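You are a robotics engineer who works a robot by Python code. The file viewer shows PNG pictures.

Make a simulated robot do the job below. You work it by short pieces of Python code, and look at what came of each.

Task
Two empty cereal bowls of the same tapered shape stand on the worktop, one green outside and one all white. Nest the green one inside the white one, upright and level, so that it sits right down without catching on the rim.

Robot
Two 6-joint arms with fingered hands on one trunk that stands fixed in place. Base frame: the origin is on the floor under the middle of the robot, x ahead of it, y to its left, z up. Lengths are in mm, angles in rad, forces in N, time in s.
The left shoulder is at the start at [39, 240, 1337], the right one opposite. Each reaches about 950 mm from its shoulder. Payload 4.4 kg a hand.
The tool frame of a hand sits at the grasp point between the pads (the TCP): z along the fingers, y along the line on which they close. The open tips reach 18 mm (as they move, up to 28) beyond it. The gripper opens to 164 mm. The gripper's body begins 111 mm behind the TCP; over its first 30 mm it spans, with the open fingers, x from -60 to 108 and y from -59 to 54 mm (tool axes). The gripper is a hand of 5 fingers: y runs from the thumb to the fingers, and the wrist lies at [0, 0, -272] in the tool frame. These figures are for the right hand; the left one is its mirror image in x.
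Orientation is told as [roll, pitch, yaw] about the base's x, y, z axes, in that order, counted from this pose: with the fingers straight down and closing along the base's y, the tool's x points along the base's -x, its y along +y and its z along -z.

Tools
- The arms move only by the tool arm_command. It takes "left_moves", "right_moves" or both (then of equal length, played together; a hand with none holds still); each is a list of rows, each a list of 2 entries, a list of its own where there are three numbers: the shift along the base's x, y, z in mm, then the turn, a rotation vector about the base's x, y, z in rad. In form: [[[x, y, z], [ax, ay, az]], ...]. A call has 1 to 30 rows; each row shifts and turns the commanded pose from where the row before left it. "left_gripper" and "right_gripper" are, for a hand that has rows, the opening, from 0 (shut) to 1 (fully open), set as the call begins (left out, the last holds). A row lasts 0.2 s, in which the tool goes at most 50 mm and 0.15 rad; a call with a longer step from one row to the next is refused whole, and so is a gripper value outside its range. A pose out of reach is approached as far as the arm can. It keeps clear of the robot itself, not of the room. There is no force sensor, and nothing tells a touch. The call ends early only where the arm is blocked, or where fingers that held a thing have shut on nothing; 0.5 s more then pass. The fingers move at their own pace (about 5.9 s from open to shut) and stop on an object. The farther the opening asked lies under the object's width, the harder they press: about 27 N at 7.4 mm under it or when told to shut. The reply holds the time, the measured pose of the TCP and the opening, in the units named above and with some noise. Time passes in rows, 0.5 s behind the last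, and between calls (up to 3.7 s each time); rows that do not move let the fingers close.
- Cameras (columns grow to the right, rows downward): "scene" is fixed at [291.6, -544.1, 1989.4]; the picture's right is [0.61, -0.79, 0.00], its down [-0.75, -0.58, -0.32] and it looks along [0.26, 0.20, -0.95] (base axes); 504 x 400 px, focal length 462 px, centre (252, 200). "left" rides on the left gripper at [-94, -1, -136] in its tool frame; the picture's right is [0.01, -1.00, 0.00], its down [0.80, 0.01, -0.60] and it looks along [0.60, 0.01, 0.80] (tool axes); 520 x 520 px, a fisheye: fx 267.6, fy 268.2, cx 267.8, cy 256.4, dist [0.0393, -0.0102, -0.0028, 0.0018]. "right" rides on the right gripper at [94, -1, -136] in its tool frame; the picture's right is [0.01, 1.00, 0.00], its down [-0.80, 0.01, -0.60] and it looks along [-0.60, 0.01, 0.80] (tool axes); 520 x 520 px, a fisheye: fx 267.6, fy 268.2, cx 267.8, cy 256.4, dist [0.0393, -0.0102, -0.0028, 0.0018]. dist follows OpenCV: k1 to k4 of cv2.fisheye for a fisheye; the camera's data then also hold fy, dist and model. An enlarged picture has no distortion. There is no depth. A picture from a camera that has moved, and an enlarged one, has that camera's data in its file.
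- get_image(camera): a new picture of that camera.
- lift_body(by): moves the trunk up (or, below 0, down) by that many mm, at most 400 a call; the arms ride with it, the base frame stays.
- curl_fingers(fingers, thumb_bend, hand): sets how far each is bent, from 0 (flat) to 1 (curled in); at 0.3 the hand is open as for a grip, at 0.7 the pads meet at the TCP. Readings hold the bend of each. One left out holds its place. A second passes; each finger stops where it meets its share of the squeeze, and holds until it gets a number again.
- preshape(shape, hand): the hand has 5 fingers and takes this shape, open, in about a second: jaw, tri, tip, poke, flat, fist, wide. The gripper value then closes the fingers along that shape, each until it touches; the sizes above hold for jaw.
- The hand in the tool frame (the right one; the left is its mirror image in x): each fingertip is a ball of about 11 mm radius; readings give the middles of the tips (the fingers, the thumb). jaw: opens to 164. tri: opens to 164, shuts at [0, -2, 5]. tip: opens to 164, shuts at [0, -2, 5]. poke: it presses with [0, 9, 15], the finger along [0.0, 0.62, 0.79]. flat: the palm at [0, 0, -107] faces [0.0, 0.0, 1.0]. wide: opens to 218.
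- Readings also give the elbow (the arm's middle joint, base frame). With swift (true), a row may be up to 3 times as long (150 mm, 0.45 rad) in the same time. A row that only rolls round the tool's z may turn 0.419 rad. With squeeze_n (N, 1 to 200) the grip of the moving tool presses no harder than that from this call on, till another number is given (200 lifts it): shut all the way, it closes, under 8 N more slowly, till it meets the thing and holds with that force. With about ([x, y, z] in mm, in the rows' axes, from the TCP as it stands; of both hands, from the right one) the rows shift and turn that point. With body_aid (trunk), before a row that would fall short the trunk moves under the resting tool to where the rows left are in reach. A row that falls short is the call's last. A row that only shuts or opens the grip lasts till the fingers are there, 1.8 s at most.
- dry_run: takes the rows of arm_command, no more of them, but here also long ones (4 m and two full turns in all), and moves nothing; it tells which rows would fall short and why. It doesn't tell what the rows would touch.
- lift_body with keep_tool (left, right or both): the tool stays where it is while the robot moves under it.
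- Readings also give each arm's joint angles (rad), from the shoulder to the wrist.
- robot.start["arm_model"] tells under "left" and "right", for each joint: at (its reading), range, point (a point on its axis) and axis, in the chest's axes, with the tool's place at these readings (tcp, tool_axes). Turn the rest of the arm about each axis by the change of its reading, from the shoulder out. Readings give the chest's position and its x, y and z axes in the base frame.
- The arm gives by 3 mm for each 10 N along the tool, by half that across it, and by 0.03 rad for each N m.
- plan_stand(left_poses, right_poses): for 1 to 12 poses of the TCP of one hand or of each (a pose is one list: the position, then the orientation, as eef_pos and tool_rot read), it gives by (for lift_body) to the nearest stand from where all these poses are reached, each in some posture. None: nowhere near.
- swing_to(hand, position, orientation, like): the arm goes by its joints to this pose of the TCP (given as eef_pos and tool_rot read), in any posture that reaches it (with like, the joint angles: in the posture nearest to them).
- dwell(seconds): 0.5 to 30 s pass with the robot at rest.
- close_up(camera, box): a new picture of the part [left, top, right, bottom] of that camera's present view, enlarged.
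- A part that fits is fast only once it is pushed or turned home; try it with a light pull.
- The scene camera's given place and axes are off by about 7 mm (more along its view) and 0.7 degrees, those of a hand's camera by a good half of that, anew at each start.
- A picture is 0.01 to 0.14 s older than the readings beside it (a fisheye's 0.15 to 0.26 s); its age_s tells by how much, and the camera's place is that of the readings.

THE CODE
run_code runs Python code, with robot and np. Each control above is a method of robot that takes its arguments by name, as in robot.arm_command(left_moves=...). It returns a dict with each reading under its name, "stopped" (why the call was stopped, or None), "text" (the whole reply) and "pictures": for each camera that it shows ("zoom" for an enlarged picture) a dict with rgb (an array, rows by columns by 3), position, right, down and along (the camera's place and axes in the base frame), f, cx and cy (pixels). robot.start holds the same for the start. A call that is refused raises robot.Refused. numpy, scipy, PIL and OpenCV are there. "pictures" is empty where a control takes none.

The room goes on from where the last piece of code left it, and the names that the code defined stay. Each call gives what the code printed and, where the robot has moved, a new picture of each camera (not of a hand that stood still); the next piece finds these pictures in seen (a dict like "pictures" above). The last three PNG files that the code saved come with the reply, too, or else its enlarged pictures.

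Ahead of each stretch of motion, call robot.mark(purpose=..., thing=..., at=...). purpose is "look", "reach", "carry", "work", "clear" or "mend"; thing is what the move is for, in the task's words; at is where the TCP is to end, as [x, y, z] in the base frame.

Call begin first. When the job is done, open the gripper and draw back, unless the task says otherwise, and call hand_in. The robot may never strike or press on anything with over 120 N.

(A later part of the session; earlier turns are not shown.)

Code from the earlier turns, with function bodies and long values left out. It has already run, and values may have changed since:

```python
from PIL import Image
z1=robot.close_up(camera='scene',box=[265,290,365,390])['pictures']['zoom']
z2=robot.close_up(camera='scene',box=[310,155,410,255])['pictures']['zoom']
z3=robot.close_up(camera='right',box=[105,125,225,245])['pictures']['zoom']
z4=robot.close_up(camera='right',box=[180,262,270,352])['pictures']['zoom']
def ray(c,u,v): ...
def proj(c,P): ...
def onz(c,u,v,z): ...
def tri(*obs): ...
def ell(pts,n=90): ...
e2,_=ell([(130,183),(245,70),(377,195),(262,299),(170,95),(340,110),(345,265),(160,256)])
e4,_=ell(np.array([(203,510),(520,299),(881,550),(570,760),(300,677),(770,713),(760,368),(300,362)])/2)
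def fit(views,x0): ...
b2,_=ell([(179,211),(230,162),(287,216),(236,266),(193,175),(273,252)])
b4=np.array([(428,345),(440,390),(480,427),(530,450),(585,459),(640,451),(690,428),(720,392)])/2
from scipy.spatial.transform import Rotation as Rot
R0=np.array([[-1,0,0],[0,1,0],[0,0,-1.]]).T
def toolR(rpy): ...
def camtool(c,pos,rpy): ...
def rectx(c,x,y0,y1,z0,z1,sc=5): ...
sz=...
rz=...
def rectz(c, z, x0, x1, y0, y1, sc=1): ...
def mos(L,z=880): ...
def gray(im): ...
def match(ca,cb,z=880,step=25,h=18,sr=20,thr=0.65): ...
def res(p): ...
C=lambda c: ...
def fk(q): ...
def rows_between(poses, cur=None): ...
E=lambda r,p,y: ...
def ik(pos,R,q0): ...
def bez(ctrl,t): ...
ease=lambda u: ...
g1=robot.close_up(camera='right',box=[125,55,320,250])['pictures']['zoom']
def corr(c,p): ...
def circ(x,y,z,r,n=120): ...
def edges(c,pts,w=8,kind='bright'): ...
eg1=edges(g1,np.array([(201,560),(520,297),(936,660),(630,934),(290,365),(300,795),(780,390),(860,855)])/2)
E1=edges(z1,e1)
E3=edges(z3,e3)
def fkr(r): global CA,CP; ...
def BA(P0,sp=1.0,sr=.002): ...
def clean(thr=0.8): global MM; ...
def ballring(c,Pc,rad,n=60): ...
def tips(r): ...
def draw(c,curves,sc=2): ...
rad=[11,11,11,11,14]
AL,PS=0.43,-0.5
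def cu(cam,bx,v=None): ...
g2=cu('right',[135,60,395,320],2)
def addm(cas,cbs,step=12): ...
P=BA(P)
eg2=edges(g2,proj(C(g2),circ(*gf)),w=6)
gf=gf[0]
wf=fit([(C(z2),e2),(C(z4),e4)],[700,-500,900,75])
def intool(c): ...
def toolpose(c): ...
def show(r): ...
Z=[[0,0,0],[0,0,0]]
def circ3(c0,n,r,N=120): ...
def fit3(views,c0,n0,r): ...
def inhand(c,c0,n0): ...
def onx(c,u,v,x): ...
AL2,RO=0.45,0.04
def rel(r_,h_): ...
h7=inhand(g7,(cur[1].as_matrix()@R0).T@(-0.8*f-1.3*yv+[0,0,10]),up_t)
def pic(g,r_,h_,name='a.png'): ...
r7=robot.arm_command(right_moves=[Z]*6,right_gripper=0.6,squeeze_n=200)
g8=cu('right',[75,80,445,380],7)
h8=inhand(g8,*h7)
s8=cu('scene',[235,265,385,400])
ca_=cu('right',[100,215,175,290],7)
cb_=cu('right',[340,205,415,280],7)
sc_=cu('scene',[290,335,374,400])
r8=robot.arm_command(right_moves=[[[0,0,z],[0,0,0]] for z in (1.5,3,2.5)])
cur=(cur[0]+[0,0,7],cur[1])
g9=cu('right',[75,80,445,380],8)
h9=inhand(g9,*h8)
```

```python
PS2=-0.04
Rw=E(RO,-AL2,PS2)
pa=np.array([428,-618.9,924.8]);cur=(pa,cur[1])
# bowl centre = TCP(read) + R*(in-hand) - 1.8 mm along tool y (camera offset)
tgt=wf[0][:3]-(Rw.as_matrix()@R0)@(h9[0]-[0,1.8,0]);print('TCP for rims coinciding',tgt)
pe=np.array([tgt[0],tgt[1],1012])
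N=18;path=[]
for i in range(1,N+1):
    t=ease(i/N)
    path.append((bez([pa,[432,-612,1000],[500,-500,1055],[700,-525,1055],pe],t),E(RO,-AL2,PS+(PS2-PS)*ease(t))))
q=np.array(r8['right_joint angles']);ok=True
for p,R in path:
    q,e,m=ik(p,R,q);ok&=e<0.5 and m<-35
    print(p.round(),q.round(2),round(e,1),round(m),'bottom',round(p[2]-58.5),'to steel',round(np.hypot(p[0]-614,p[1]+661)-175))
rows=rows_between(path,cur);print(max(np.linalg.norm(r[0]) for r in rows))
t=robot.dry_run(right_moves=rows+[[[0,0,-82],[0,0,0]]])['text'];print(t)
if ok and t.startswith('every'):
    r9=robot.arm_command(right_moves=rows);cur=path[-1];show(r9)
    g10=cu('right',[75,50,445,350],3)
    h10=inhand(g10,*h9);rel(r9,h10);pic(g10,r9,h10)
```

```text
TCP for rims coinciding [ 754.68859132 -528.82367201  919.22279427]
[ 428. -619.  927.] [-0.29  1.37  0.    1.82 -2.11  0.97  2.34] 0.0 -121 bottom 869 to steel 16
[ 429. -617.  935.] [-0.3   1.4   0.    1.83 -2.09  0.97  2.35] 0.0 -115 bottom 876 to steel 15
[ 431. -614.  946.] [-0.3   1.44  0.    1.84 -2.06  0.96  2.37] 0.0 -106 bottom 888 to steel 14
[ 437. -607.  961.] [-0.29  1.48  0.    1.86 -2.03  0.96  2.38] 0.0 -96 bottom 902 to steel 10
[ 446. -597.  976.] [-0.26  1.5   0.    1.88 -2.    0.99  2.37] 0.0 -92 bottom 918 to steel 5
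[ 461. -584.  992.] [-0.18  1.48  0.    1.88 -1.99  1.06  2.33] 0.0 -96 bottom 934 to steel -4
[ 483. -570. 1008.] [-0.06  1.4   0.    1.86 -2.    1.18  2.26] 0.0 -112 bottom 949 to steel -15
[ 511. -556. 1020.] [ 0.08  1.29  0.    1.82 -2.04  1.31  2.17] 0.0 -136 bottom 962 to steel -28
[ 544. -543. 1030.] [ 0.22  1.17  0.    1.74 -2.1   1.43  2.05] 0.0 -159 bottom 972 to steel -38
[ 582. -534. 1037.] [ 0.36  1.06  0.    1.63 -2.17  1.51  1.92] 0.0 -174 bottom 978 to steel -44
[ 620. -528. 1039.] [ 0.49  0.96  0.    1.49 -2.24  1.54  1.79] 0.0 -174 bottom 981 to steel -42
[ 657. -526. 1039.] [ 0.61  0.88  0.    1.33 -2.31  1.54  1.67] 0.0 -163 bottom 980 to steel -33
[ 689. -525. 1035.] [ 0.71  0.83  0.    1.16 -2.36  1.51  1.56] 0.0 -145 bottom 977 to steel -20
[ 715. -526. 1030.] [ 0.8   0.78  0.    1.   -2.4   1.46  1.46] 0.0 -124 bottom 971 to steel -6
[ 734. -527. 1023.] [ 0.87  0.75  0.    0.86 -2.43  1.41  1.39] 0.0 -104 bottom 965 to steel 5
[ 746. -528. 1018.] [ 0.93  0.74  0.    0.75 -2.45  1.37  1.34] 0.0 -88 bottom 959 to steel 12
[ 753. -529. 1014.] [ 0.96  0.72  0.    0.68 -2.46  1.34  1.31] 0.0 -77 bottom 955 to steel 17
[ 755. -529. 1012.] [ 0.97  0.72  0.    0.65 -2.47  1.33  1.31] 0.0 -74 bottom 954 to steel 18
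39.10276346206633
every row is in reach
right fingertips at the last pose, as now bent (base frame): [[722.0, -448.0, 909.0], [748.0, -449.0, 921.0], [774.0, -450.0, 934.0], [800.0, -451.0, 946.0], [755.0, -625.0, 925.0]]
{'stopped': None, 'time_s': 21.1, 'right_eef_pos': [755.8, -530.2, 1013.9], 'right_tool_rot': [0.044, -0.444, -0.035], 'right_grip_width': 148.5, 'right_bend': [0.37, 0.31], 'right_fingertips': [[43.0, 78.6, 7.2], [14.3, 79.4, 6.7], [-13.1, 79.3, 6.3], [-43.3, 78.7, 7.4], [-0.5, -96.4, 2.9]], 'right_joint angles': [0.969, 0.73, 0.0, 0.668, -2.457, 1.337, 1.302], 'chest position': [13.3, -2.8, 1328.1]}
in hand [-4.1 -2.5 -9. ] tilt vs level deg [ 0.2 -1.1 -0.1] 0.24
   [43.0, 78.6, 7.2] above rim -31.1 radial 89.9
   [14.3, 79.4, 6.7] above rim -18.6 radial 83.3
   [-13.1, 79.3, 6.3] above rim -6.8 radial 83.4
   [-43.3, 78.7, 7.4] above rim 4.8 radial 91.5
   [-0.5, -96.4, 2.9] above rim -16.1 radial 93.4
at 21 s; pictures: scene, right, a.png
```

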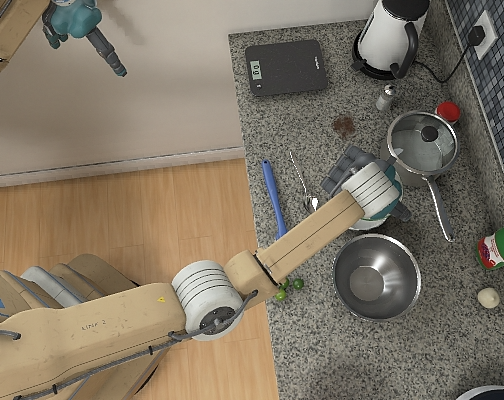

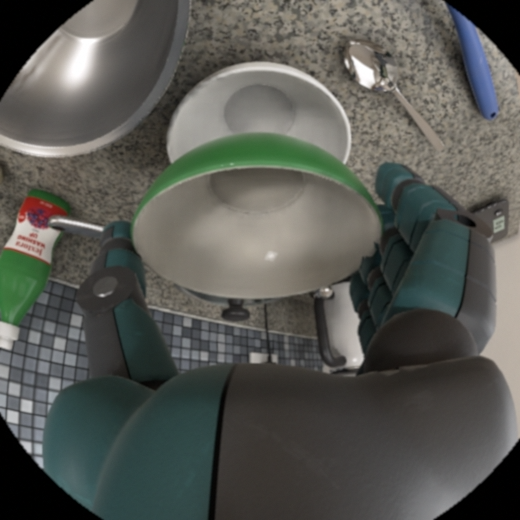

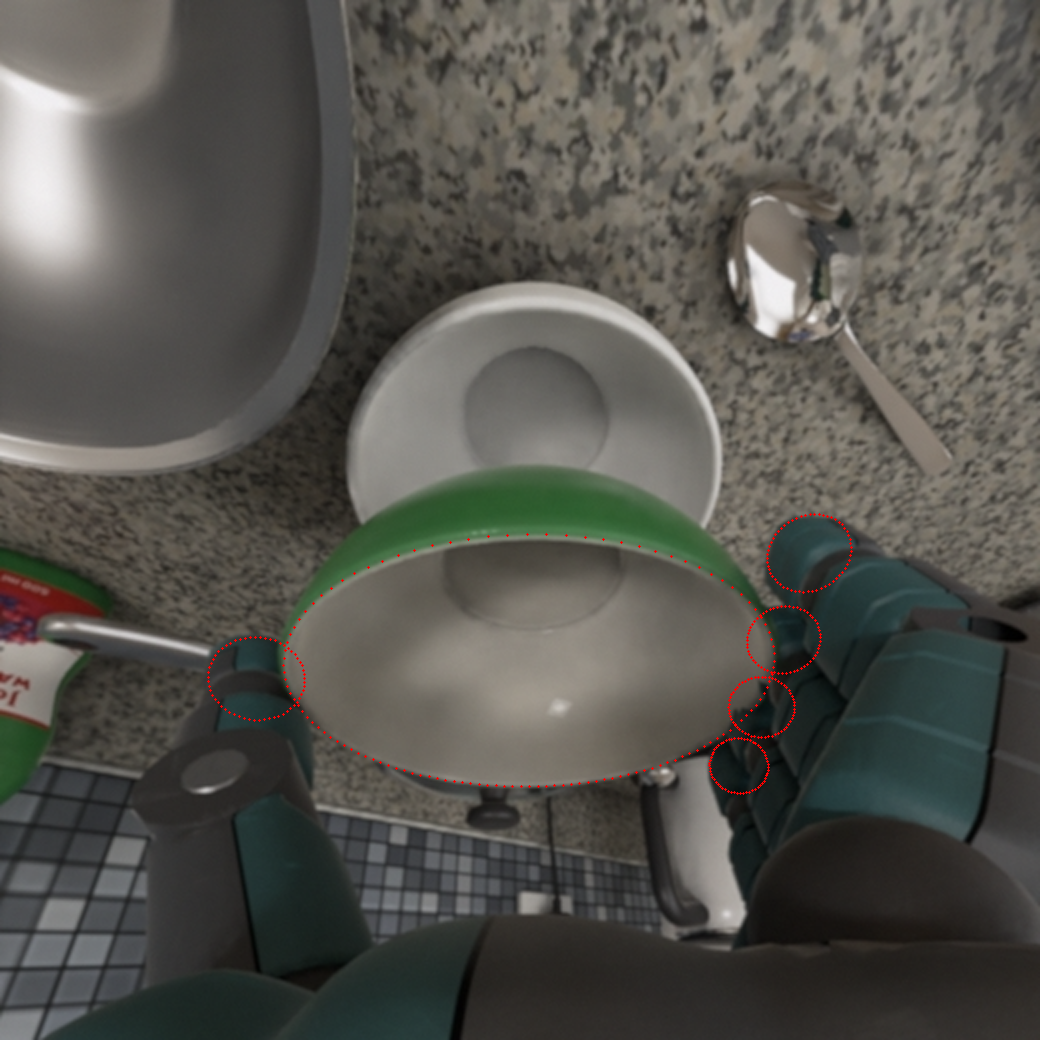

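```python
g11=cu('right',[150,20,370,240],3);g11b=cu('right',[190,5,440,200],3)
NV=4;P=np.r_[P,np.zeros(13+6*NV-len(P))]
addm([sz[1],rz[1]],[g10,g11b])
P=BA(P);clean(0.6);P=BA(P)
gf=fit([(C(z1),E1),(C(z3),E3),(C(g1),eg1),(C(g2),eg2)],[400,-600,900,75])[0];print(gf)
wf=fit([(C(z2),e2),(C(z4),e4)],[700,-500,900,75]);print('white',wf)
wb=fit([(C(z2),b2),(C(z4),b4)],[700,-500,850,35]);print(wb)
h10=inhand(g10,*h10)
tp,tR=toolpose(g10);G=tp+tR@h10[0];Gn=tR@h10[1];print('green',G,np.degrees(Gn[:2]),'tool',tp,Rot.from_matrix(tR@R0.T).as_euler('xyz'))
W=wf[0]
Image.fromarray(draw(g11,[proj(C(g11),circ(W[0],W[1],gf[2],gf[3],240)),proj(C(g11),circ(W[0],W[1],wb[0][2],wb[0][3]))])).save('a.png')
# the same tilt estimate on the bowl when it stood on the worktop
tp2,tR2=toolpose(g2);h2=inhand(g2,np.linalg.inv(tR2)@(gf[:3]-tp2),np.linalg.inv(tR2)@[0,0,1.]);print('standing',tp2+tR2@h2[0],np.degrees((tR2@h2[1])[:2]))
```

```text
91 131 56 113 [  0.7442  -4.3082   1.0529   0.0097   0.0081   0.0022   1.6208   1.0023  -1.4947  -0.0025   0.0017   0.0001 860.0423   1.0547   0.9092  -0.2509   0.001
  -0.0006  -0.0008   0.0236   0.2867   0.8375  -0.0003   0.0006   0.0002  -0.6275  -0.4292   0.2014  -0.0009  -0.0006   0.0011  -0.1597  -0.5899  -1.0194
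  -0.0003   0.0009  -0.0004] 0.07678778312448391 
 [2.6867 2.954  2.7199 0.0023 0.0023 0.0026 1.9239 2.1731 1.8964 0.0012 0.0023 0.0019 2.9257]
1177 -> 1135
[  2.1663  -2.6689   1.0408   0.0111   0.0065   0.0024   1.7216   0.9453  -1.6691  -0.0022   0.0023   0.0003 860.1248   0.8084   0.8603  -0.2286   0.0008
  -0.0003  -0.0007   0.041    0.2093   0.8007  -0.0003   0.0005   0.0001  -0.5701  -0.5066   0.123   -0.0011  -0.0007   0.0009  -0.0323  -0.396   -0.9297
   0.0003   0.0009  -0.0003] 0.07228892865402393 
 [2.6868 2.8911 2.6892 0.0023 0.0023 0.0026 1.9103 2.1508 1.8939 0.0012 0.0023 0.0019 2.9157]
[ 423.51016535 -623.17101186  928.87696029   73.58798869]
white (array([ 756.54347219, -530.96733067,  928.85933332,   74.82874643]), np.float64(0.6963421004157331))
(array([ 756.89001205, -531.90464596,  869.58473871,   34.80430091]), np.float64(0.39776929367070724))
in hand [-4.6 -2.5 -8.4] tilt vs level deg [ 0.2 -1.1 -0.1] 0.25
green [ 754.62164495 -534.04012677 1022.95024844] [-0.68185396  0.13062418] tool [ 754.13215519 -531.17597144 1013.51237995] [ 0.0425942  -0.44327787 -0.03424571]
in hand [ 1.7 -0.5 20.2] tilt vs level deg [-1.9 -1.6  0.9] 0.25
standing [ 423.9427531  -623.53072148  928.26862705] [-0.38100629  0.14088604]
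at 21 s; pictures: a.png
```

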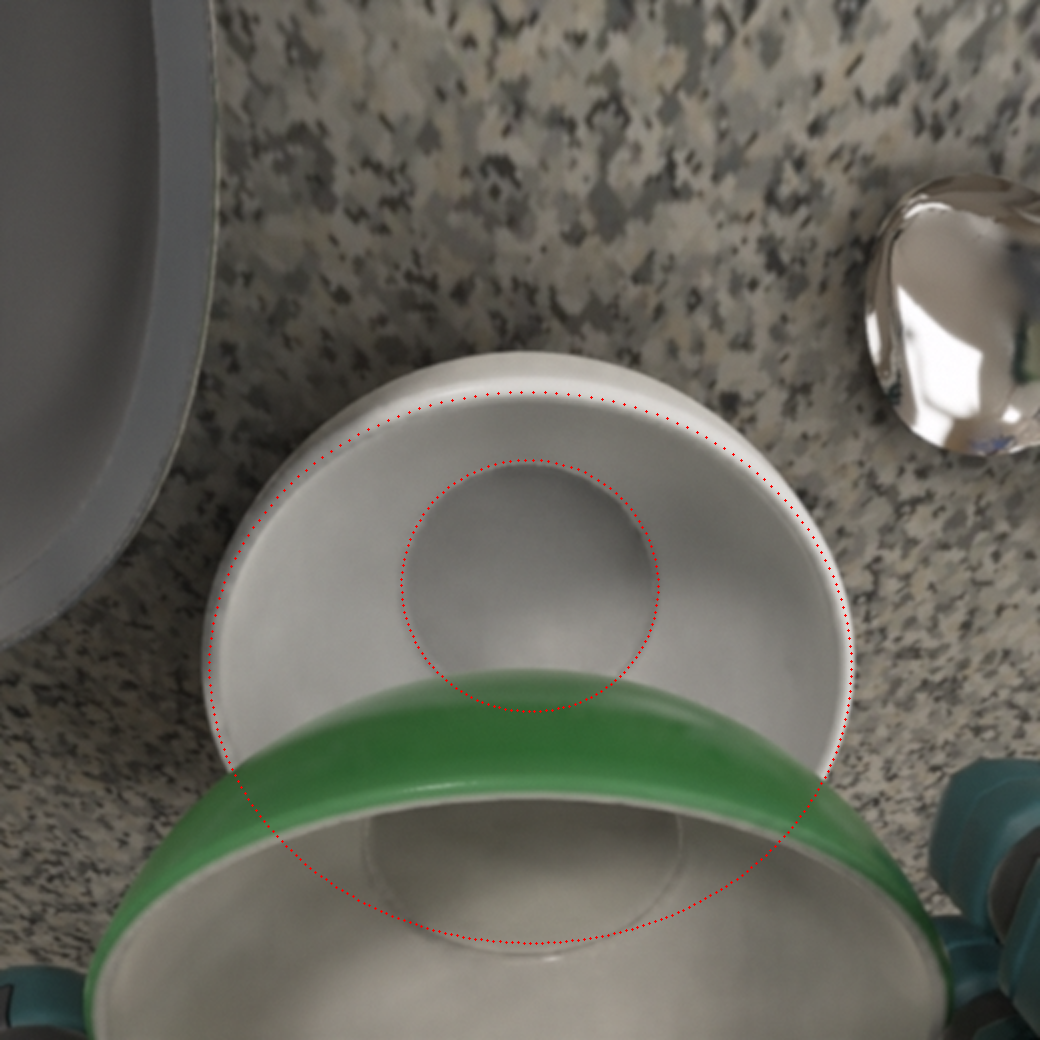

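```python
pa=cur[0];pm=pa+[2.3,2.4,0];pe=pm+[0,0,-67]
N=8;path=[]
for i in range(1,N+1):
    t=ease(i/N)
    path.append((bez([pa,pm+[0,0,-22],pm+[0,0,-45],pe],t),E(RO,-AL2+0.004*t,PS2)))
r10=robot.arm_command(right_moves=rows_between(path,cur));cur=path[-1];show(r10)
g12=cu('right',[110,70,410,330],4);g12b=cu('right',[190,5,440,200],4)
h12=inhand(g12,*h10);rel(r10,h12)
NV=5;P=np.r_[P,np.zeros(13+6*NV-len(P))]
addm([sz[1],g11b],[g12b])
import io,contextlib
def qBA():
    global P
    with contextlib.redirect_stdout(io.StringIO()):
        P=BA(P);clean(0.6);P=BA(P)
qBA()
def state(g,h):
    tp,tR=toolpose(g);G=tp+tR@h[0];Gn=tR@h[1];print('green',G.round(1),np.degrees(Gn[:2]).round(2),'tool',tp.round(1));return G,Gn
W=fit([(C(z2),e2),(C(z4),e4)],[700,-500,900,75])[0];print('white',W)
state(g12,h12)
Image.fromarray(draw(g12,[proj(C(g12),circ(W[0],W[1],W[2],gf[3],120))])).save('a.png')
s12=cu('scene',[320,140,450,260]);Image.fromarray(draw(s12,[proj(C(s12),circ(*W))])).save('b.png')
```

```text
{'stopped': None, 'time_s': 23.2, 'right_eef_pos': [762.1, -528.4, 944.9], 'right_tool_rot': [0.044, -0.443, -0.036], 'right_grip_width': 149.1, 'right_bend': [0.37, 0.31], 'right_fingertips': [[43.5, 77.5, 6.8], [13.9, 78.6, 7.2], [-13.3, 78.5, 6.6], [-43.3, 77.7, 7.1], [-0.2, -97.8, 2.1]], 'right_joint angles': [1.005, 0.67, 0.0, 0.421, -2.464, 1.143, 1.197], 'chest position': [13.3, -2.5, 1328.1]}
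in hand [-4.6 -3.1 -8.5] tilt vs level deg [ 0.2 -0.9 -0.1] 0.25
   [43.5, 77.5, 6.8] above rim -30.8 radial 89.9
   [13.9, 78.6, 7.2] above rim -18.7 radial 83.1
   [-13.3, 78.5, 6.6] above rim -6.7 radial 83.2
   [-43.3, 77.7, 7.1] above rim 5.4 radial 90.8
   [-0.2, -97.8, 2.1] above rim -15.2 radial 94.2
25 63 white [ 756.36685173 -530.7945347   929.47003106   74.80440764]
green [ 760.  -532.1  955.5] [-0.65  0.1 ] tool [ 759.6 -528.6  946.1]
at 23 s; pictures: scene, right, a.png, b.png
```

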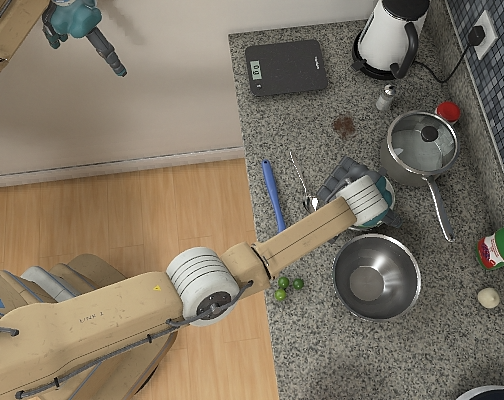

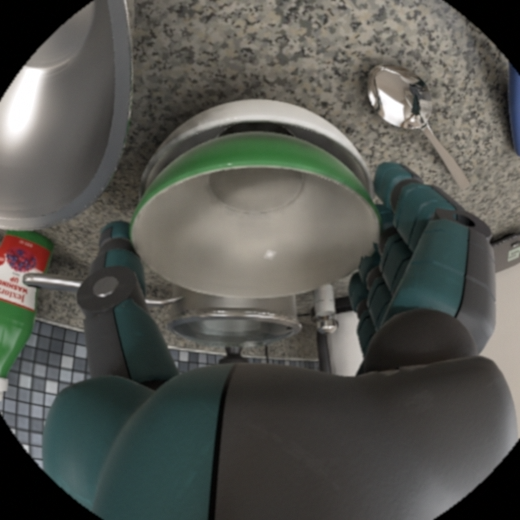

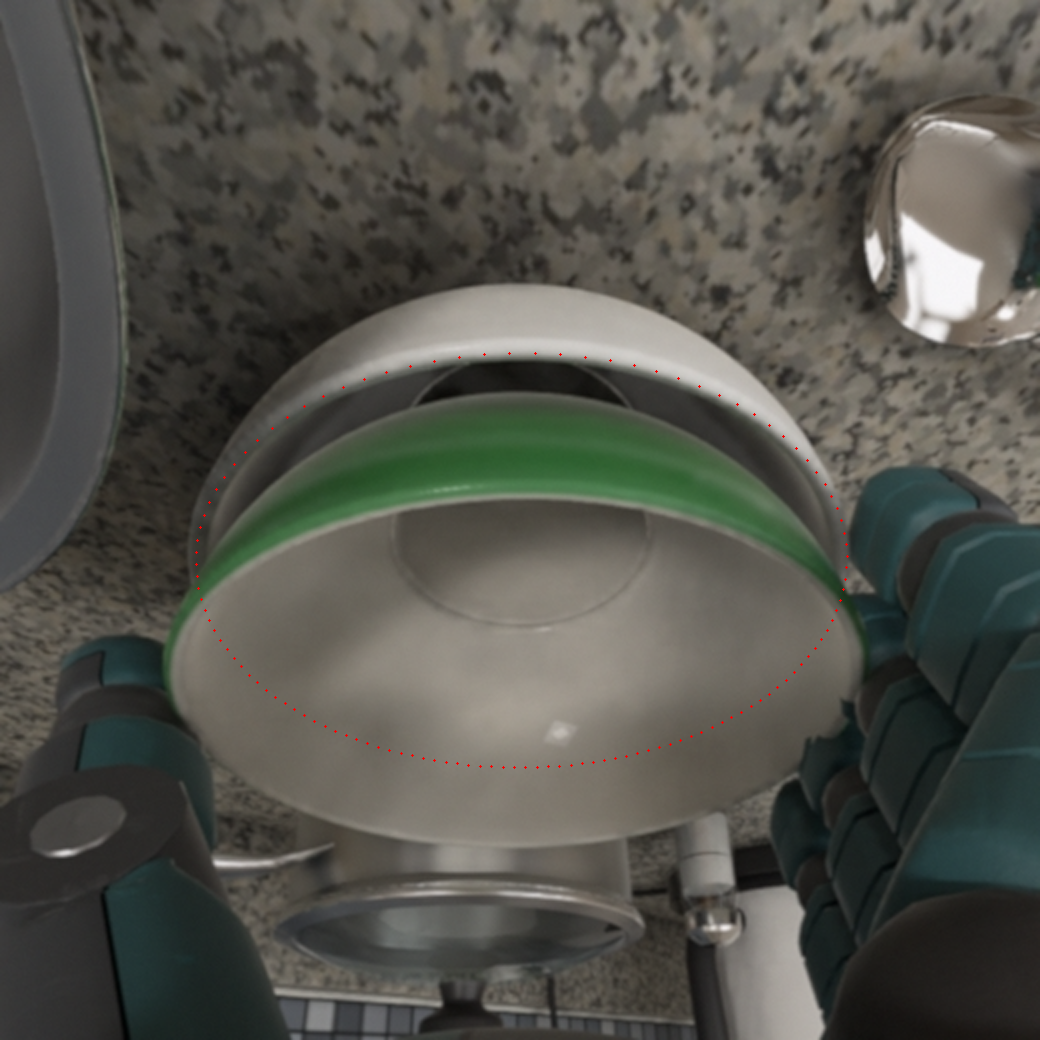

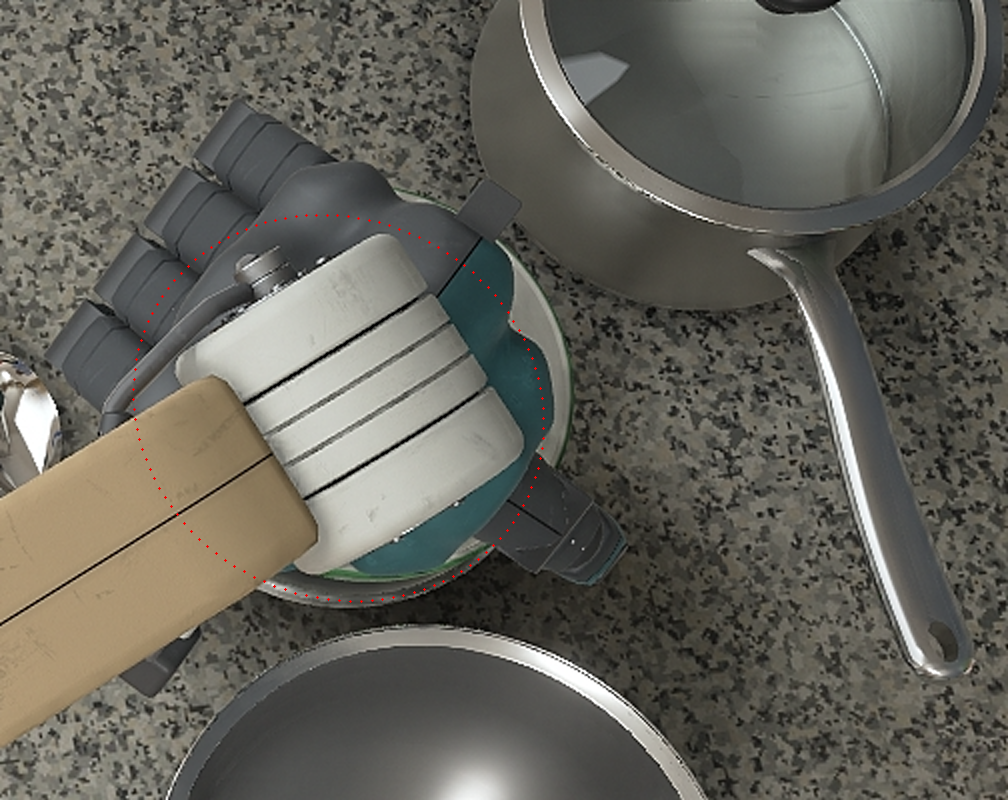

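```python
rows=[[[-1.5,0.3,-1.5],[0,0.002,0]],[[-1.4,0.3,-3],[0,0.002,0]],[[-0.4,0,-3],[0,0,0]],[[0,0,-2.2],[0,0,0]],[[0,0,-1.3],[0,0,0]]]
r11=robot.arm_command(right_moves=rows);show(r11)
def look(r_,hprev):
    global NV,P,W
    v=NV;g=cu('right',[110,70,410,330],v);gb=cu('right',[190,5,440,200],v)
    h=inhand(g,*hprev);rel(r_,h)
    NV+=1;P=np.r_[P,np.zeros(6)]
    addm([sz[1],g11b,g12b],[gb]);qBA()
    W=fit([(C(z2),e2),(C(z4),e4)],[700,-500,900,75])[0];print('white',W.round(1))
    state(g,h)
    Image.fromarray(draw(g,[proj(C(g),circ(W[0],W[1],W[2],gf[3],120))])).save('a.png')
    return g,h
g13,h13=look(r11,h12)
s13=cu('scene',[320,140,450,260]);Image.fromarray(draw(s13,[proj(C(s13),circ(*W))])).save('b.png')
```

```text
{'stopped': None, 'time_s': 24.4, 'right_eef_pos': [758.2, -526.7, 942.6], 'right_tool_rot': [0.044, -0.441, -0.036], 'right_grip_width': 149.1, 'right_bend': [0.37, 0.31], 'right_fingertips': [[43.5, 77.5, 6.8], [13.9, 78.6, 7.2], [-13.3, 78.5, 6.6], [-43.3, 77.7, 7.1], [-0.2, -97.8, 2.1]], 'right_joint angles': [1.009, 0.668, 0.0, 0.401, -2.461, 1.134, 1.187], 'chest position': [10.7, -1.4, 1326.7]}
in hand [-4.6 -3.1 -8.7] tilt vs level deg [ 0.2 -0.7 -0.1] 0.25
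   [43.5, 77.5, 6.8] above rim -31.2 radial 89.9
   [13.9, 78.6, 7.2] above rim -19.0 radial 83.1
   [-13.3, 78.5, 6.6] above rim -6.9 radial 83.2
   [-43.3, 77.7, 7.1] above rim 5.3 radial 90.8
   [-0.2, -97.8, 2.1] above rim -15.4 radial 94.2
29 63 116 white [ 756.8 -530.7  929.2   74.9]
green [ 757.8 -531.7  953.2] [-0.24 -0.1 ] tool [ 757.4 -528.2  943.5]
at 24 s; pictures: scene, right, a.png, b.png
```

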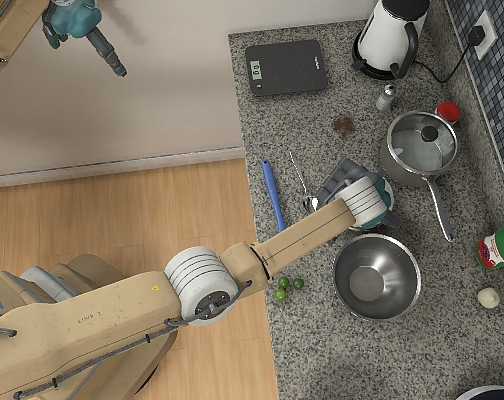

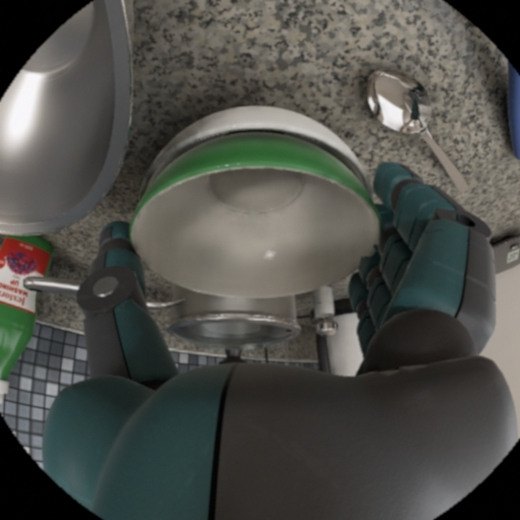

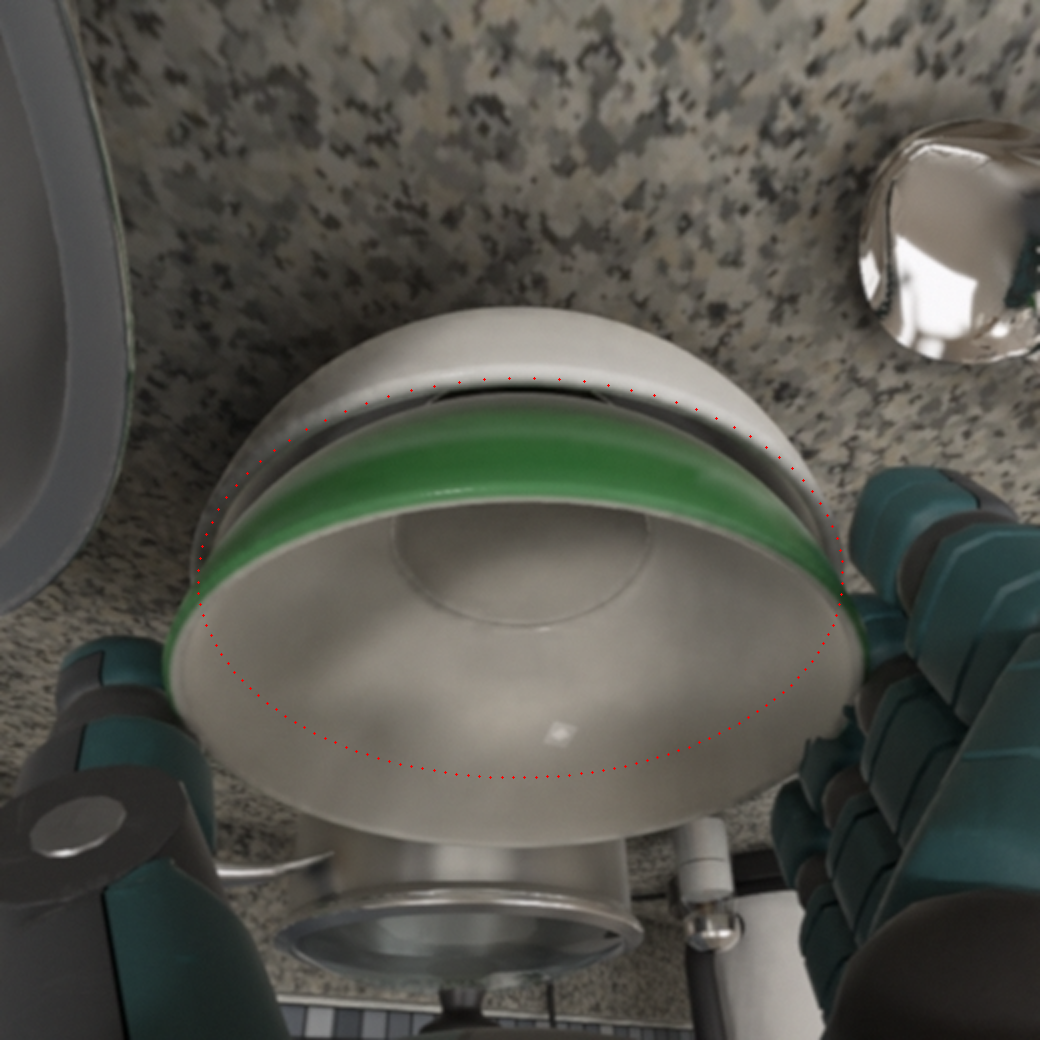

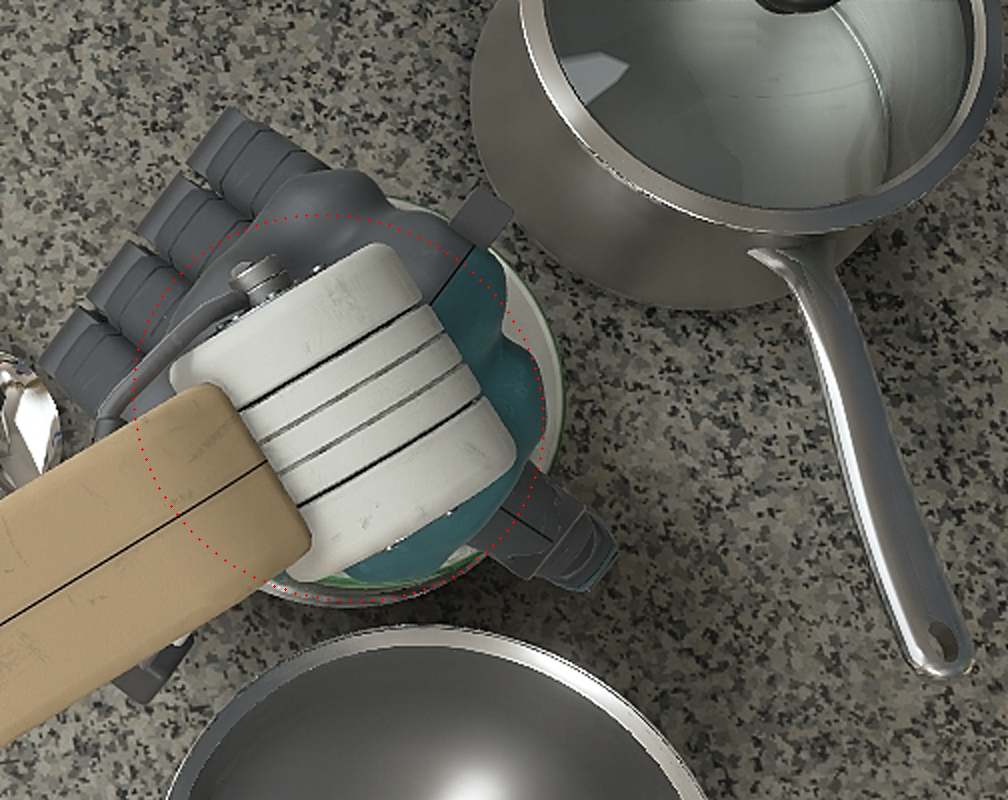

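```python
print(r11['text'])
print(tips(r11).round(1))
for dz in (0,-3,-6,-10):
    print(dz,robot.dry_run(right_moves=[[[0,0,dz],[0,0,0]]])['text'])
for r_ in (r8,r9,r10,r11): print(np.array(r_['right_eef_pos'])-fkr(r_),r_['chest position'],r_['chest axes'][2],r_['right_elbow'],r_['left_eef_pos'])
off=np.array(r10['right_eef_pos'])-fkr(r10)
print(ik(np.array(r10['right_eef_pos'])+[-3.3,.6,-11],E(.044,-.439,-.036),r10['right_joint angles']))
ca_=cu('right',[110,140,230,260],NV-1);cb_=cu('right',[300,130,420,250],NV-1)
Image.fromarray(np.hstack([draw(c,[],1.5) for c in (ca_,cb_)])).save('a.png')
Image.fromarray(np.clip(128+2*(g13['rgb'].astype(int)-g12['rgb'].astype(int)),0,255).astype(np.uint8)).resize((1040,1040)).save('b.png')
```

```text
time_s: 24.4
left_eef_pos: [653.6, 241.3, 995.9]
left_tool_rot: [0.001, 0.002, 0.0]
left_grip_width: 163.8
left_shape: jaw
left_bend: [0.3, 0.3]
left_fingertips: [[-43.7, 93.5, 5.5], [-13.3, 92.8, 5.9], [12.8, 93.2, 5.4], [43.4, 93.5, 6.4], [-0.2, -96.9, 3.5]]
left_joint angles: [0.941, 0.271, 0.0, 1.121, 0.312, -2.023, 1.738]
left_elbow: [338.8, 284.8, 1157.0]
right_eef_pos: [758.2, -526.7, 942.6]
right_tool_rot: [0.044, -0.441, -0.036]
right_grip_width: 149.1
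right_shape: tri
right_bend: [0.37, 0.31]
right_fingertips: [[43.5, 77.5, 6.8], [13.9, 78.6, 7.2], [-13.3, 78.5, 6.6], [-43.3, 77.7, 7.1], [-0.2, -97.8, 2.1]]
right_joint angles: [1.009, 0.668, 0.0, 0.401, -2.461, 1.134, 1.187]
right_elbow: [334.4, -406.8, 1229.3]
right joints allow a turn about the tool's z of: [1.92, -4.189]
trunk travel left (down, up): [-581.0, 161.0]
chest position: [10.7, -1.4, 1326.7]
chest axes: [[0.9999, -0.0001, -0.0134], [0.0001, 1.0, 0.0011], [0.0134, -0.0011, 0.9999]]
[[ 723.1 -447.7  921. ]
 [ 750.1 -447.5  933.3]
 [ 774.4 -448.5  945.4]
 [ 801.7 -450.3  957.8]
 [ 757.6 -624.4  936.9]]
0 every row is in reach
right fingertips at the last pose, as now bent (base frame): [[721.0, -446.0, 913.0], [747.0, -447.0, 926.0], [773.0, -448.0, 938.0], [799.0, -449.0, 950.0], [754.0, -624.0, 930.0]]
-3 every row is in reach
right fingertips at the last pose, as now bent (base frame): [[721.0, -446.0, 910.0], [747.0, -447.0, 923.0], [773.0, -448.0, 935.0], [799.0, -449.0, 947.0], [754.0, -624.0, 927.0]]
-6 every row is in reach
right fingertips at the last pose, as now bent (base frame): [[721.0, -446.0, 907.0], [747.0, -447.0, 920.0], [773.0, -448.0, 932.0], [799.0, -449.0, 944.0], [754.0, -624.0, 924.0]]
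-10 every row is in reach
right fingertips at the last pose, as now bent (base frame): [[721.0, -446.0, 903.0], [747.0, -447.0, 916.0], [773.0, -448.0, 928.0], [799.0, -449.0, 940.0], [754.0, -624.0, 920.0]]
[ 5.19191604 -3.52079796 -4.6904982 ] [9.2, -3.2, 1328.2] [0.0122, -0.0031, 0.9999] [-1.3, -589.6, 1256.2] [653.5, 241.5, 995.6]
[ 5.63870268 -1.94236726 -6.42293102] [13.3, -2.8, 1328.1] [0.015, -0.0021, 0.9999] [322.2, -427.9, 1228.7] [653.8, 241.3, 995.7]
[ 5.85209355 -2.60600578 -7.0396512 ] [13.3, -2.5, 1328.1] [0.015, -0.0019, 0.9999] [332.9, -408.3, 1227.4] [653.8, 241.6, 995.6]
[ 5.37427266 -1.58759828 -5.07559679] [10.7, -1.4, 1326.7] [0.0134, -0.0011, 0.9999] [334.4, -406.8, 1229.3] [653.6, 241.3, 995.9]
(array([ 1.01362914,  0.66287481,  0.        ,  0.37757845, -2.46422235,  1.12337732,  1.17905173]), np.float64(9.96851417619672e-12), np.float64(-31.613841876858384))
at 24 s; pictures: scene, a.png, b.png
```

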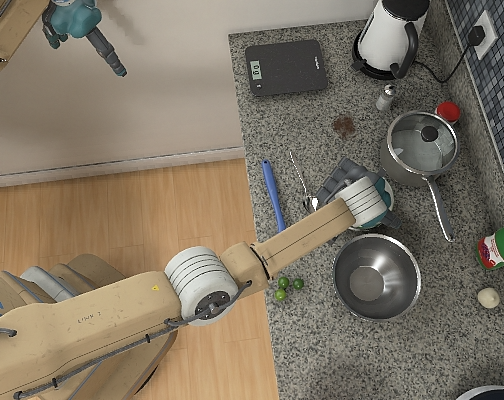

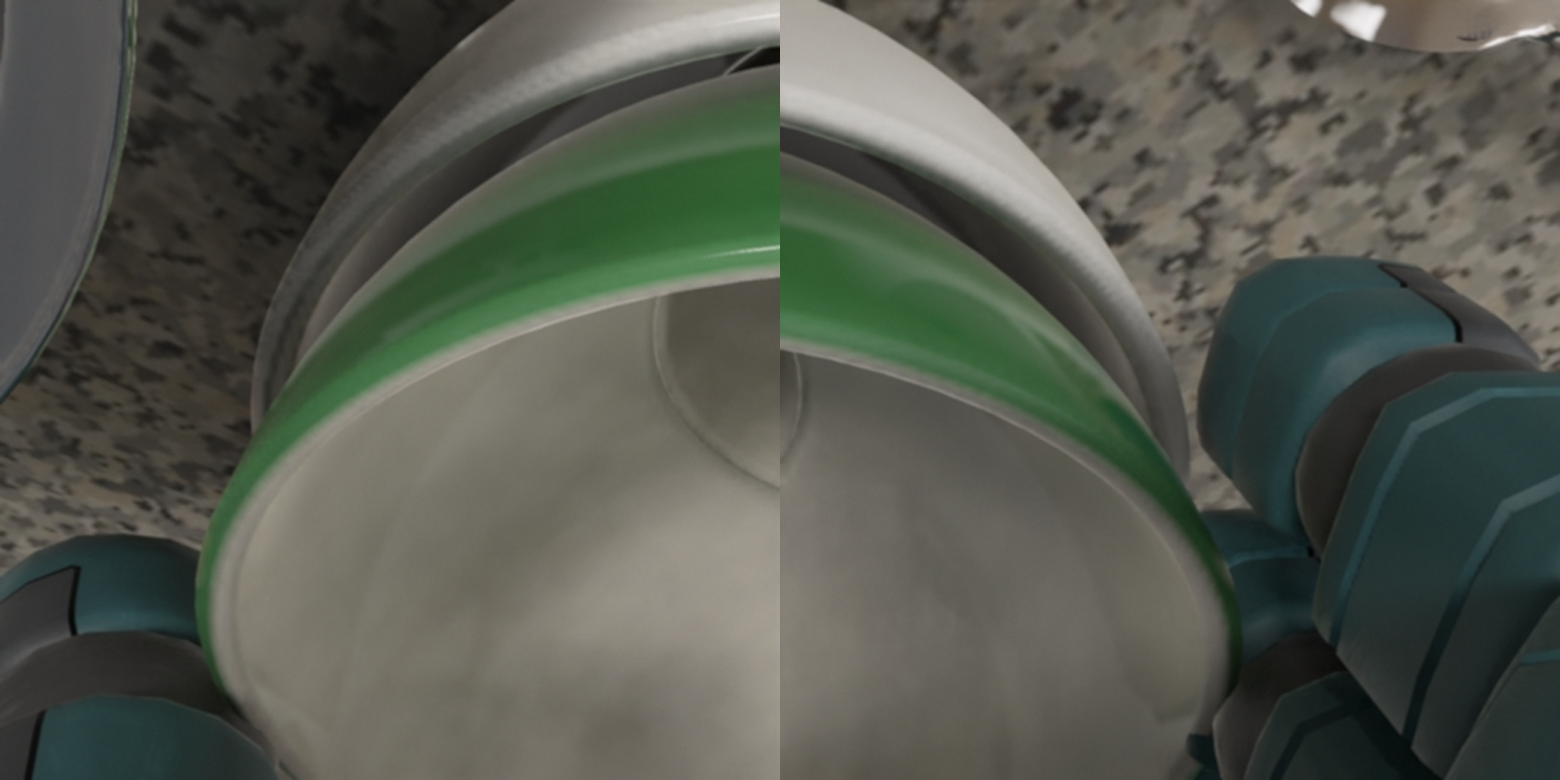

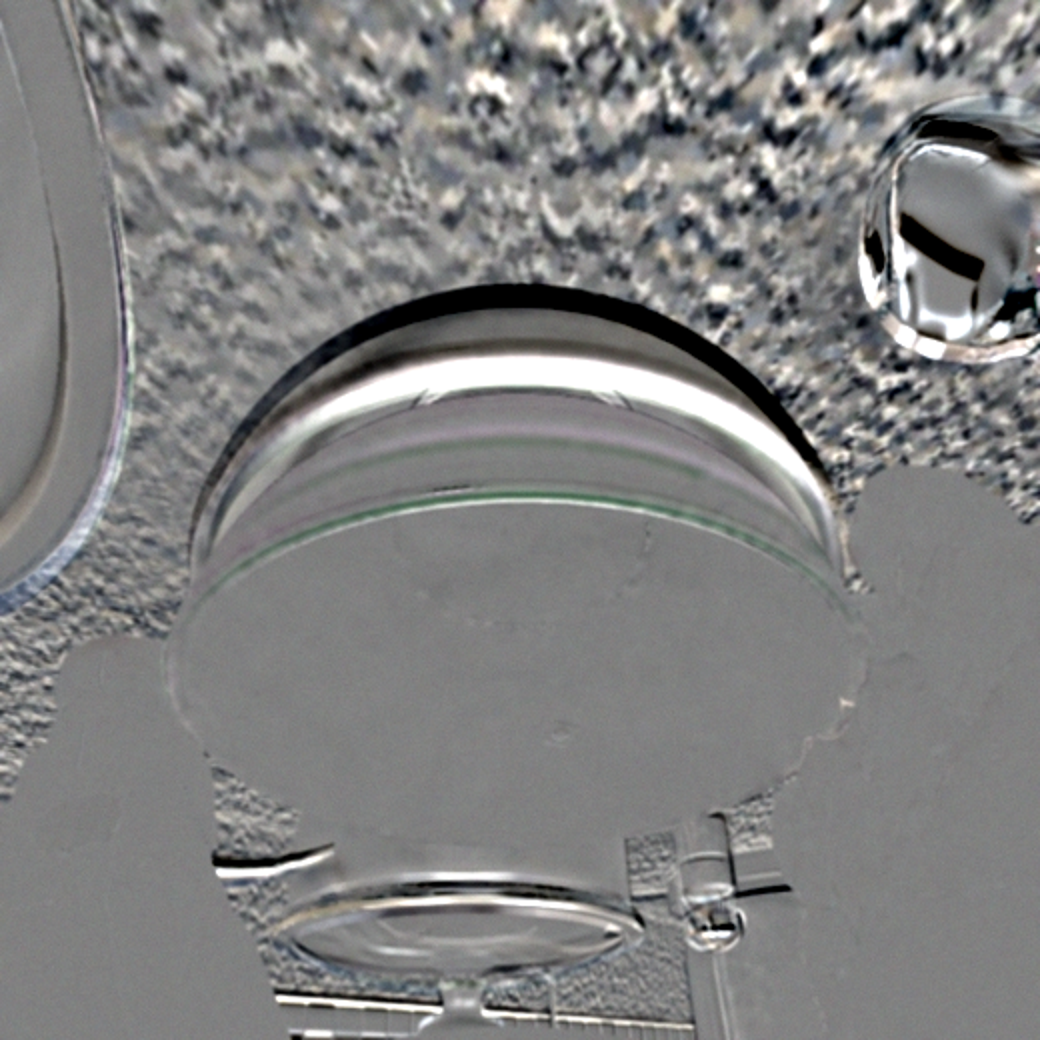

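```python
robot.mark(purpose='clear',thing='green bowl',at=[758,-532,942])
rows=[[[0,0,4],[0,0,0]],[[0,-0.7,2.5],[0,0,0]],[[0,-1.3,0.5],[0,0,0]],[[0,-1.6,0],[0,0,0]],[[0,-1.2,0],[0,0,0]]]
r12=robot.arm_command(right_moves=rows,right_gripper=1.0);show(r12)
g=cu('right',[110,70,410,330],NV)
Image.fromarray(draw(g,[proj(intool(g),circ3(*h13,gf[3]))])).save('a.png')
s14=cu('scene',[320,140,450,260]);Image.fromarray(draw(s14,[proj(C(s14),circ(*W))])).save('b.png')
```

```text
{'stopped': None, 'time_s': 26.0, 'right_eef_pos': [758.8, -533.9, 940.7], 'right_tool_rot': [0.039, -0.436, -0.035], 'right_grip_width': 162.6, 'right_bend': [0.29, 0.31], 'right_fingertips': [[43.6, 94.4, 7.1], [13.6, 94.0, 7.1], [-13.5, 93.8, 6.4], [-42.7, 93.7, 6.9], [-0.7, -93.8, 4.0]], 'right_joint angles': [1.031, 0.672, 0.0, 0.353, -2.464, 1.121, 1.164], 'chest position': [12.2, -2.0, 1327.8]}
at 26 s; pictures: scene, right, a.png, b.png
```

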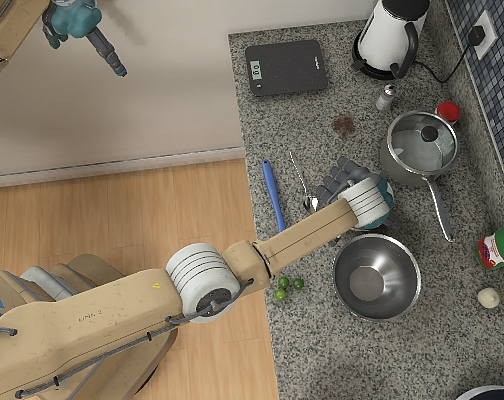

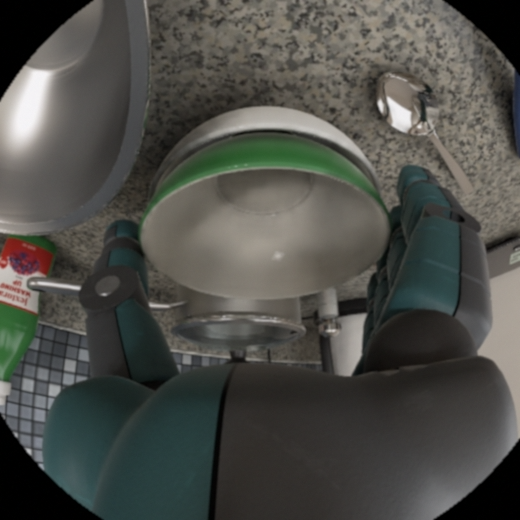

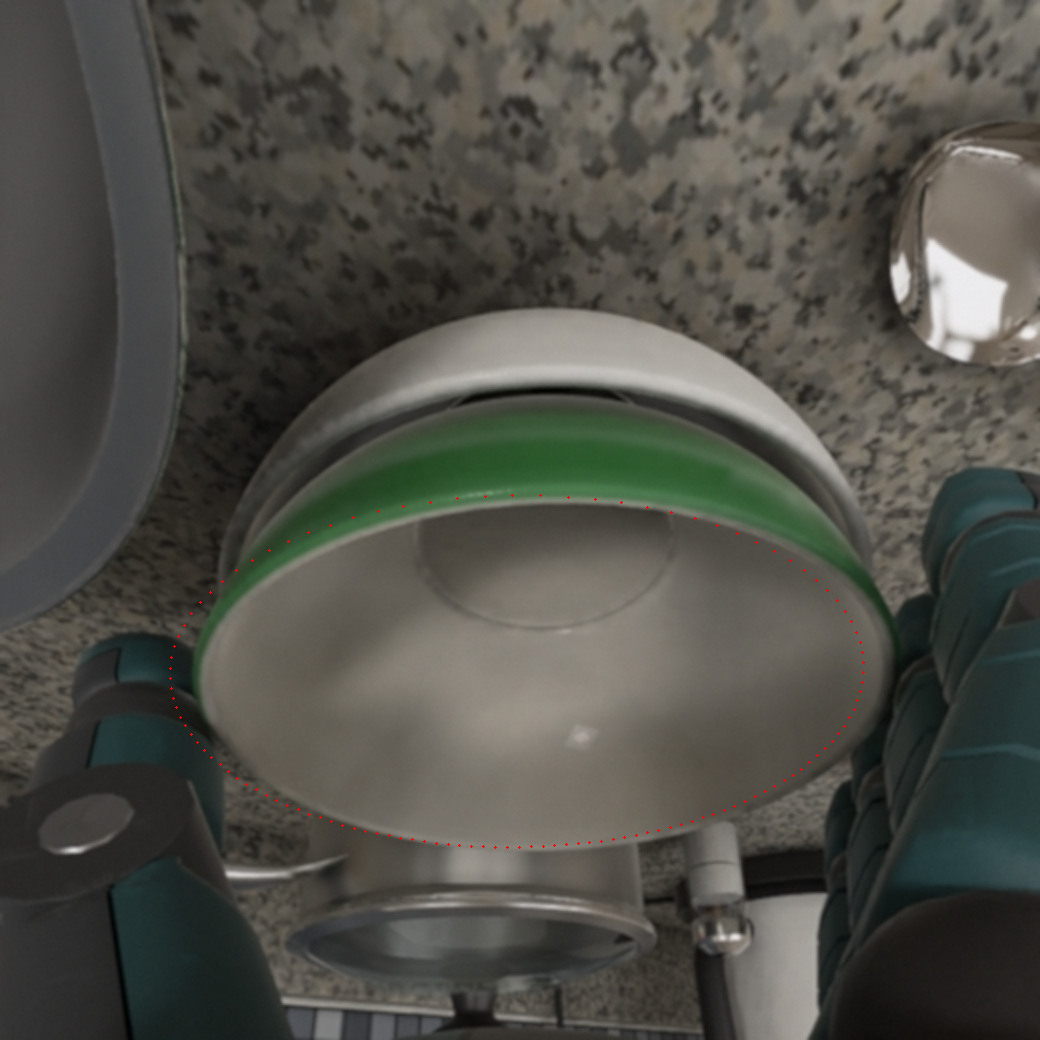

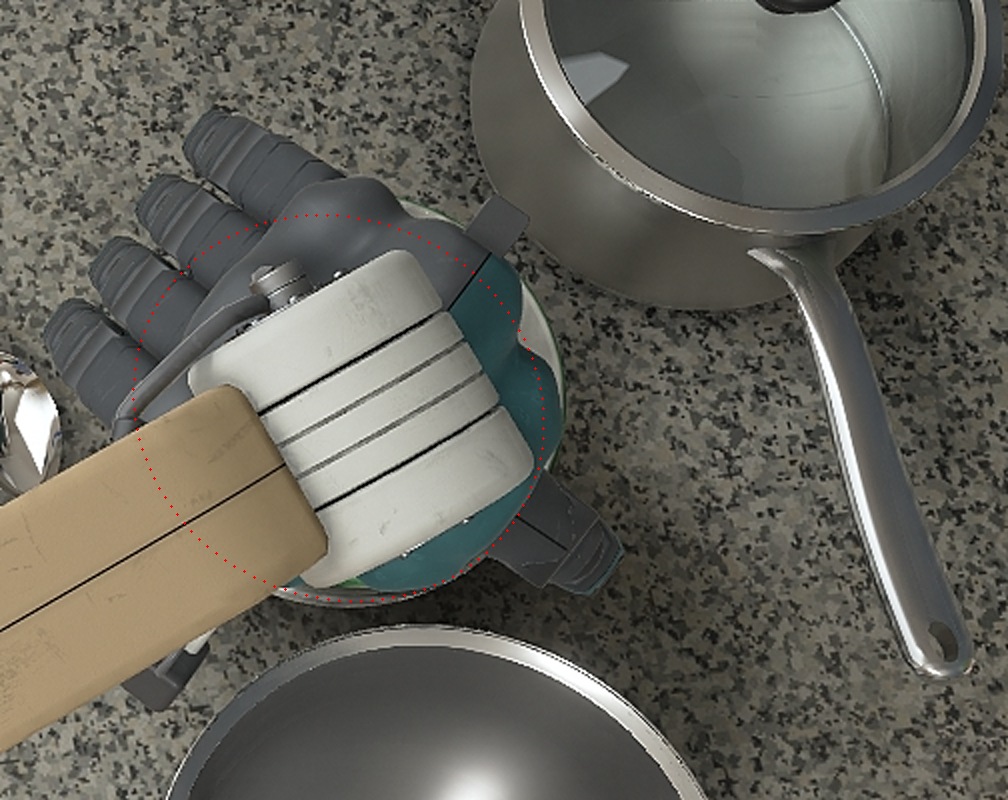

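```python
g14,h14=look(r12,(h13[0]+[0,5.5,0],h13[1]))
pa=np.array([758.5,-533,941]);Rk=E(0.04,-0.44,-0.04);cur=(pa,Rk)
pe=np.array([640,-455,1110])
N=12;path=[]
for i in range(1,N+1):
    t=ease(i/N)
    path.append((bez([pa,pa+[0,0,60],pa+[-15,5,130],pe],t),Rk))
for p,R in path[:6]: print((p-pa).round(1))
rows=rows_between(path,cur)
t=robot.dry_run(right_moves=rows)['text'];print(t)
if t.startswith('every'):
    robot.mark(purpose='clear',thing='green bowl',at=[640,-455,1110])
    r13=robot.arm_command(right_moves=rows);cur=path[-1];show(r13)
    s15=cu('scene',[310,155,410,255]);Image.fromarray(draw(s15,[proj(C(s15),circ(*W))])).save('b.png')
    c=robot.get_image(camera='right')['pictures']['right'];u,v=proj(c,[756,-531,925]);print(u,v)
    g15=cu('right',[int(u-75),int(v-75),int(u+75),int(v+75)],NV);Image.fromarray(draw(g15,[])).save('a.png')
```

```text
in hand [-4.8  2.7 -9.4] tilt vs level deg [-0. -1. -0.] 0.26
   [43.6, 94.4, 7.1] above rim -32.0 radial 100.0
   [13.6, 94.0, 7.1] above rim -19.4 radial 92.5
   [-13.5, 93.8, 6.4] above rim -7.5 radial 92.5
   [-42.7, 93.7, 6.9] above rim 4.3 radial 99.8
   [-0.7, -93.8, 4.0] above rim -17.4 radial 96.0
29 55 105 white [ 756.8 -530.9  929.1   74.9]
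green [ 758.  -532.2  952.9] [-0.47 -0.15] tool [ 757.6 -534.5  942.3]
[-0.   0.   3.6]
[-0.3  0.1 13.5]
[-1.4  0.6 28.7]
[-4.3  2.1 48. ]
[-10.3   5.5  69.8]
[-20.4  11.6  92.4]
every row is in reach
right fingertips at the last pose, as now bent (base frame): [[603.0, -357.0, 1090.0], [629.0, -358.0, 1102.0], [654.0, -359.0, 1114.0], [681.0, -360.0, 1126.0], [636.0, -546.0, 1104.0]]
{'stopped': None, 'time_s': 28.8, 'right_eef_pos': [635.2, -452.3, 1109.8], 'right_tool_rot': [0.036, -0.44, -0.035], 'right_grip_width': 164.0, 'right_bend': [0.3, 0.23], 'right_fingertips': [[43.2, 92.8, 7.1], [13.6, 92.7, 5.7], [-13.6, 92.6, 6.8], [-42.6, 93.1, 7.5], [0.9, -96.6, 4.5]], 'right_joint angles': [0.653, 0.899, 0.0, 1.583, -2.248, 1.749, 1.799], 'chest position': [10.5, -3.1, 1327.3]}
207.37366089447784 175.95722747731574
at 29 s; pictures: scene, right, b.png, a.png
```

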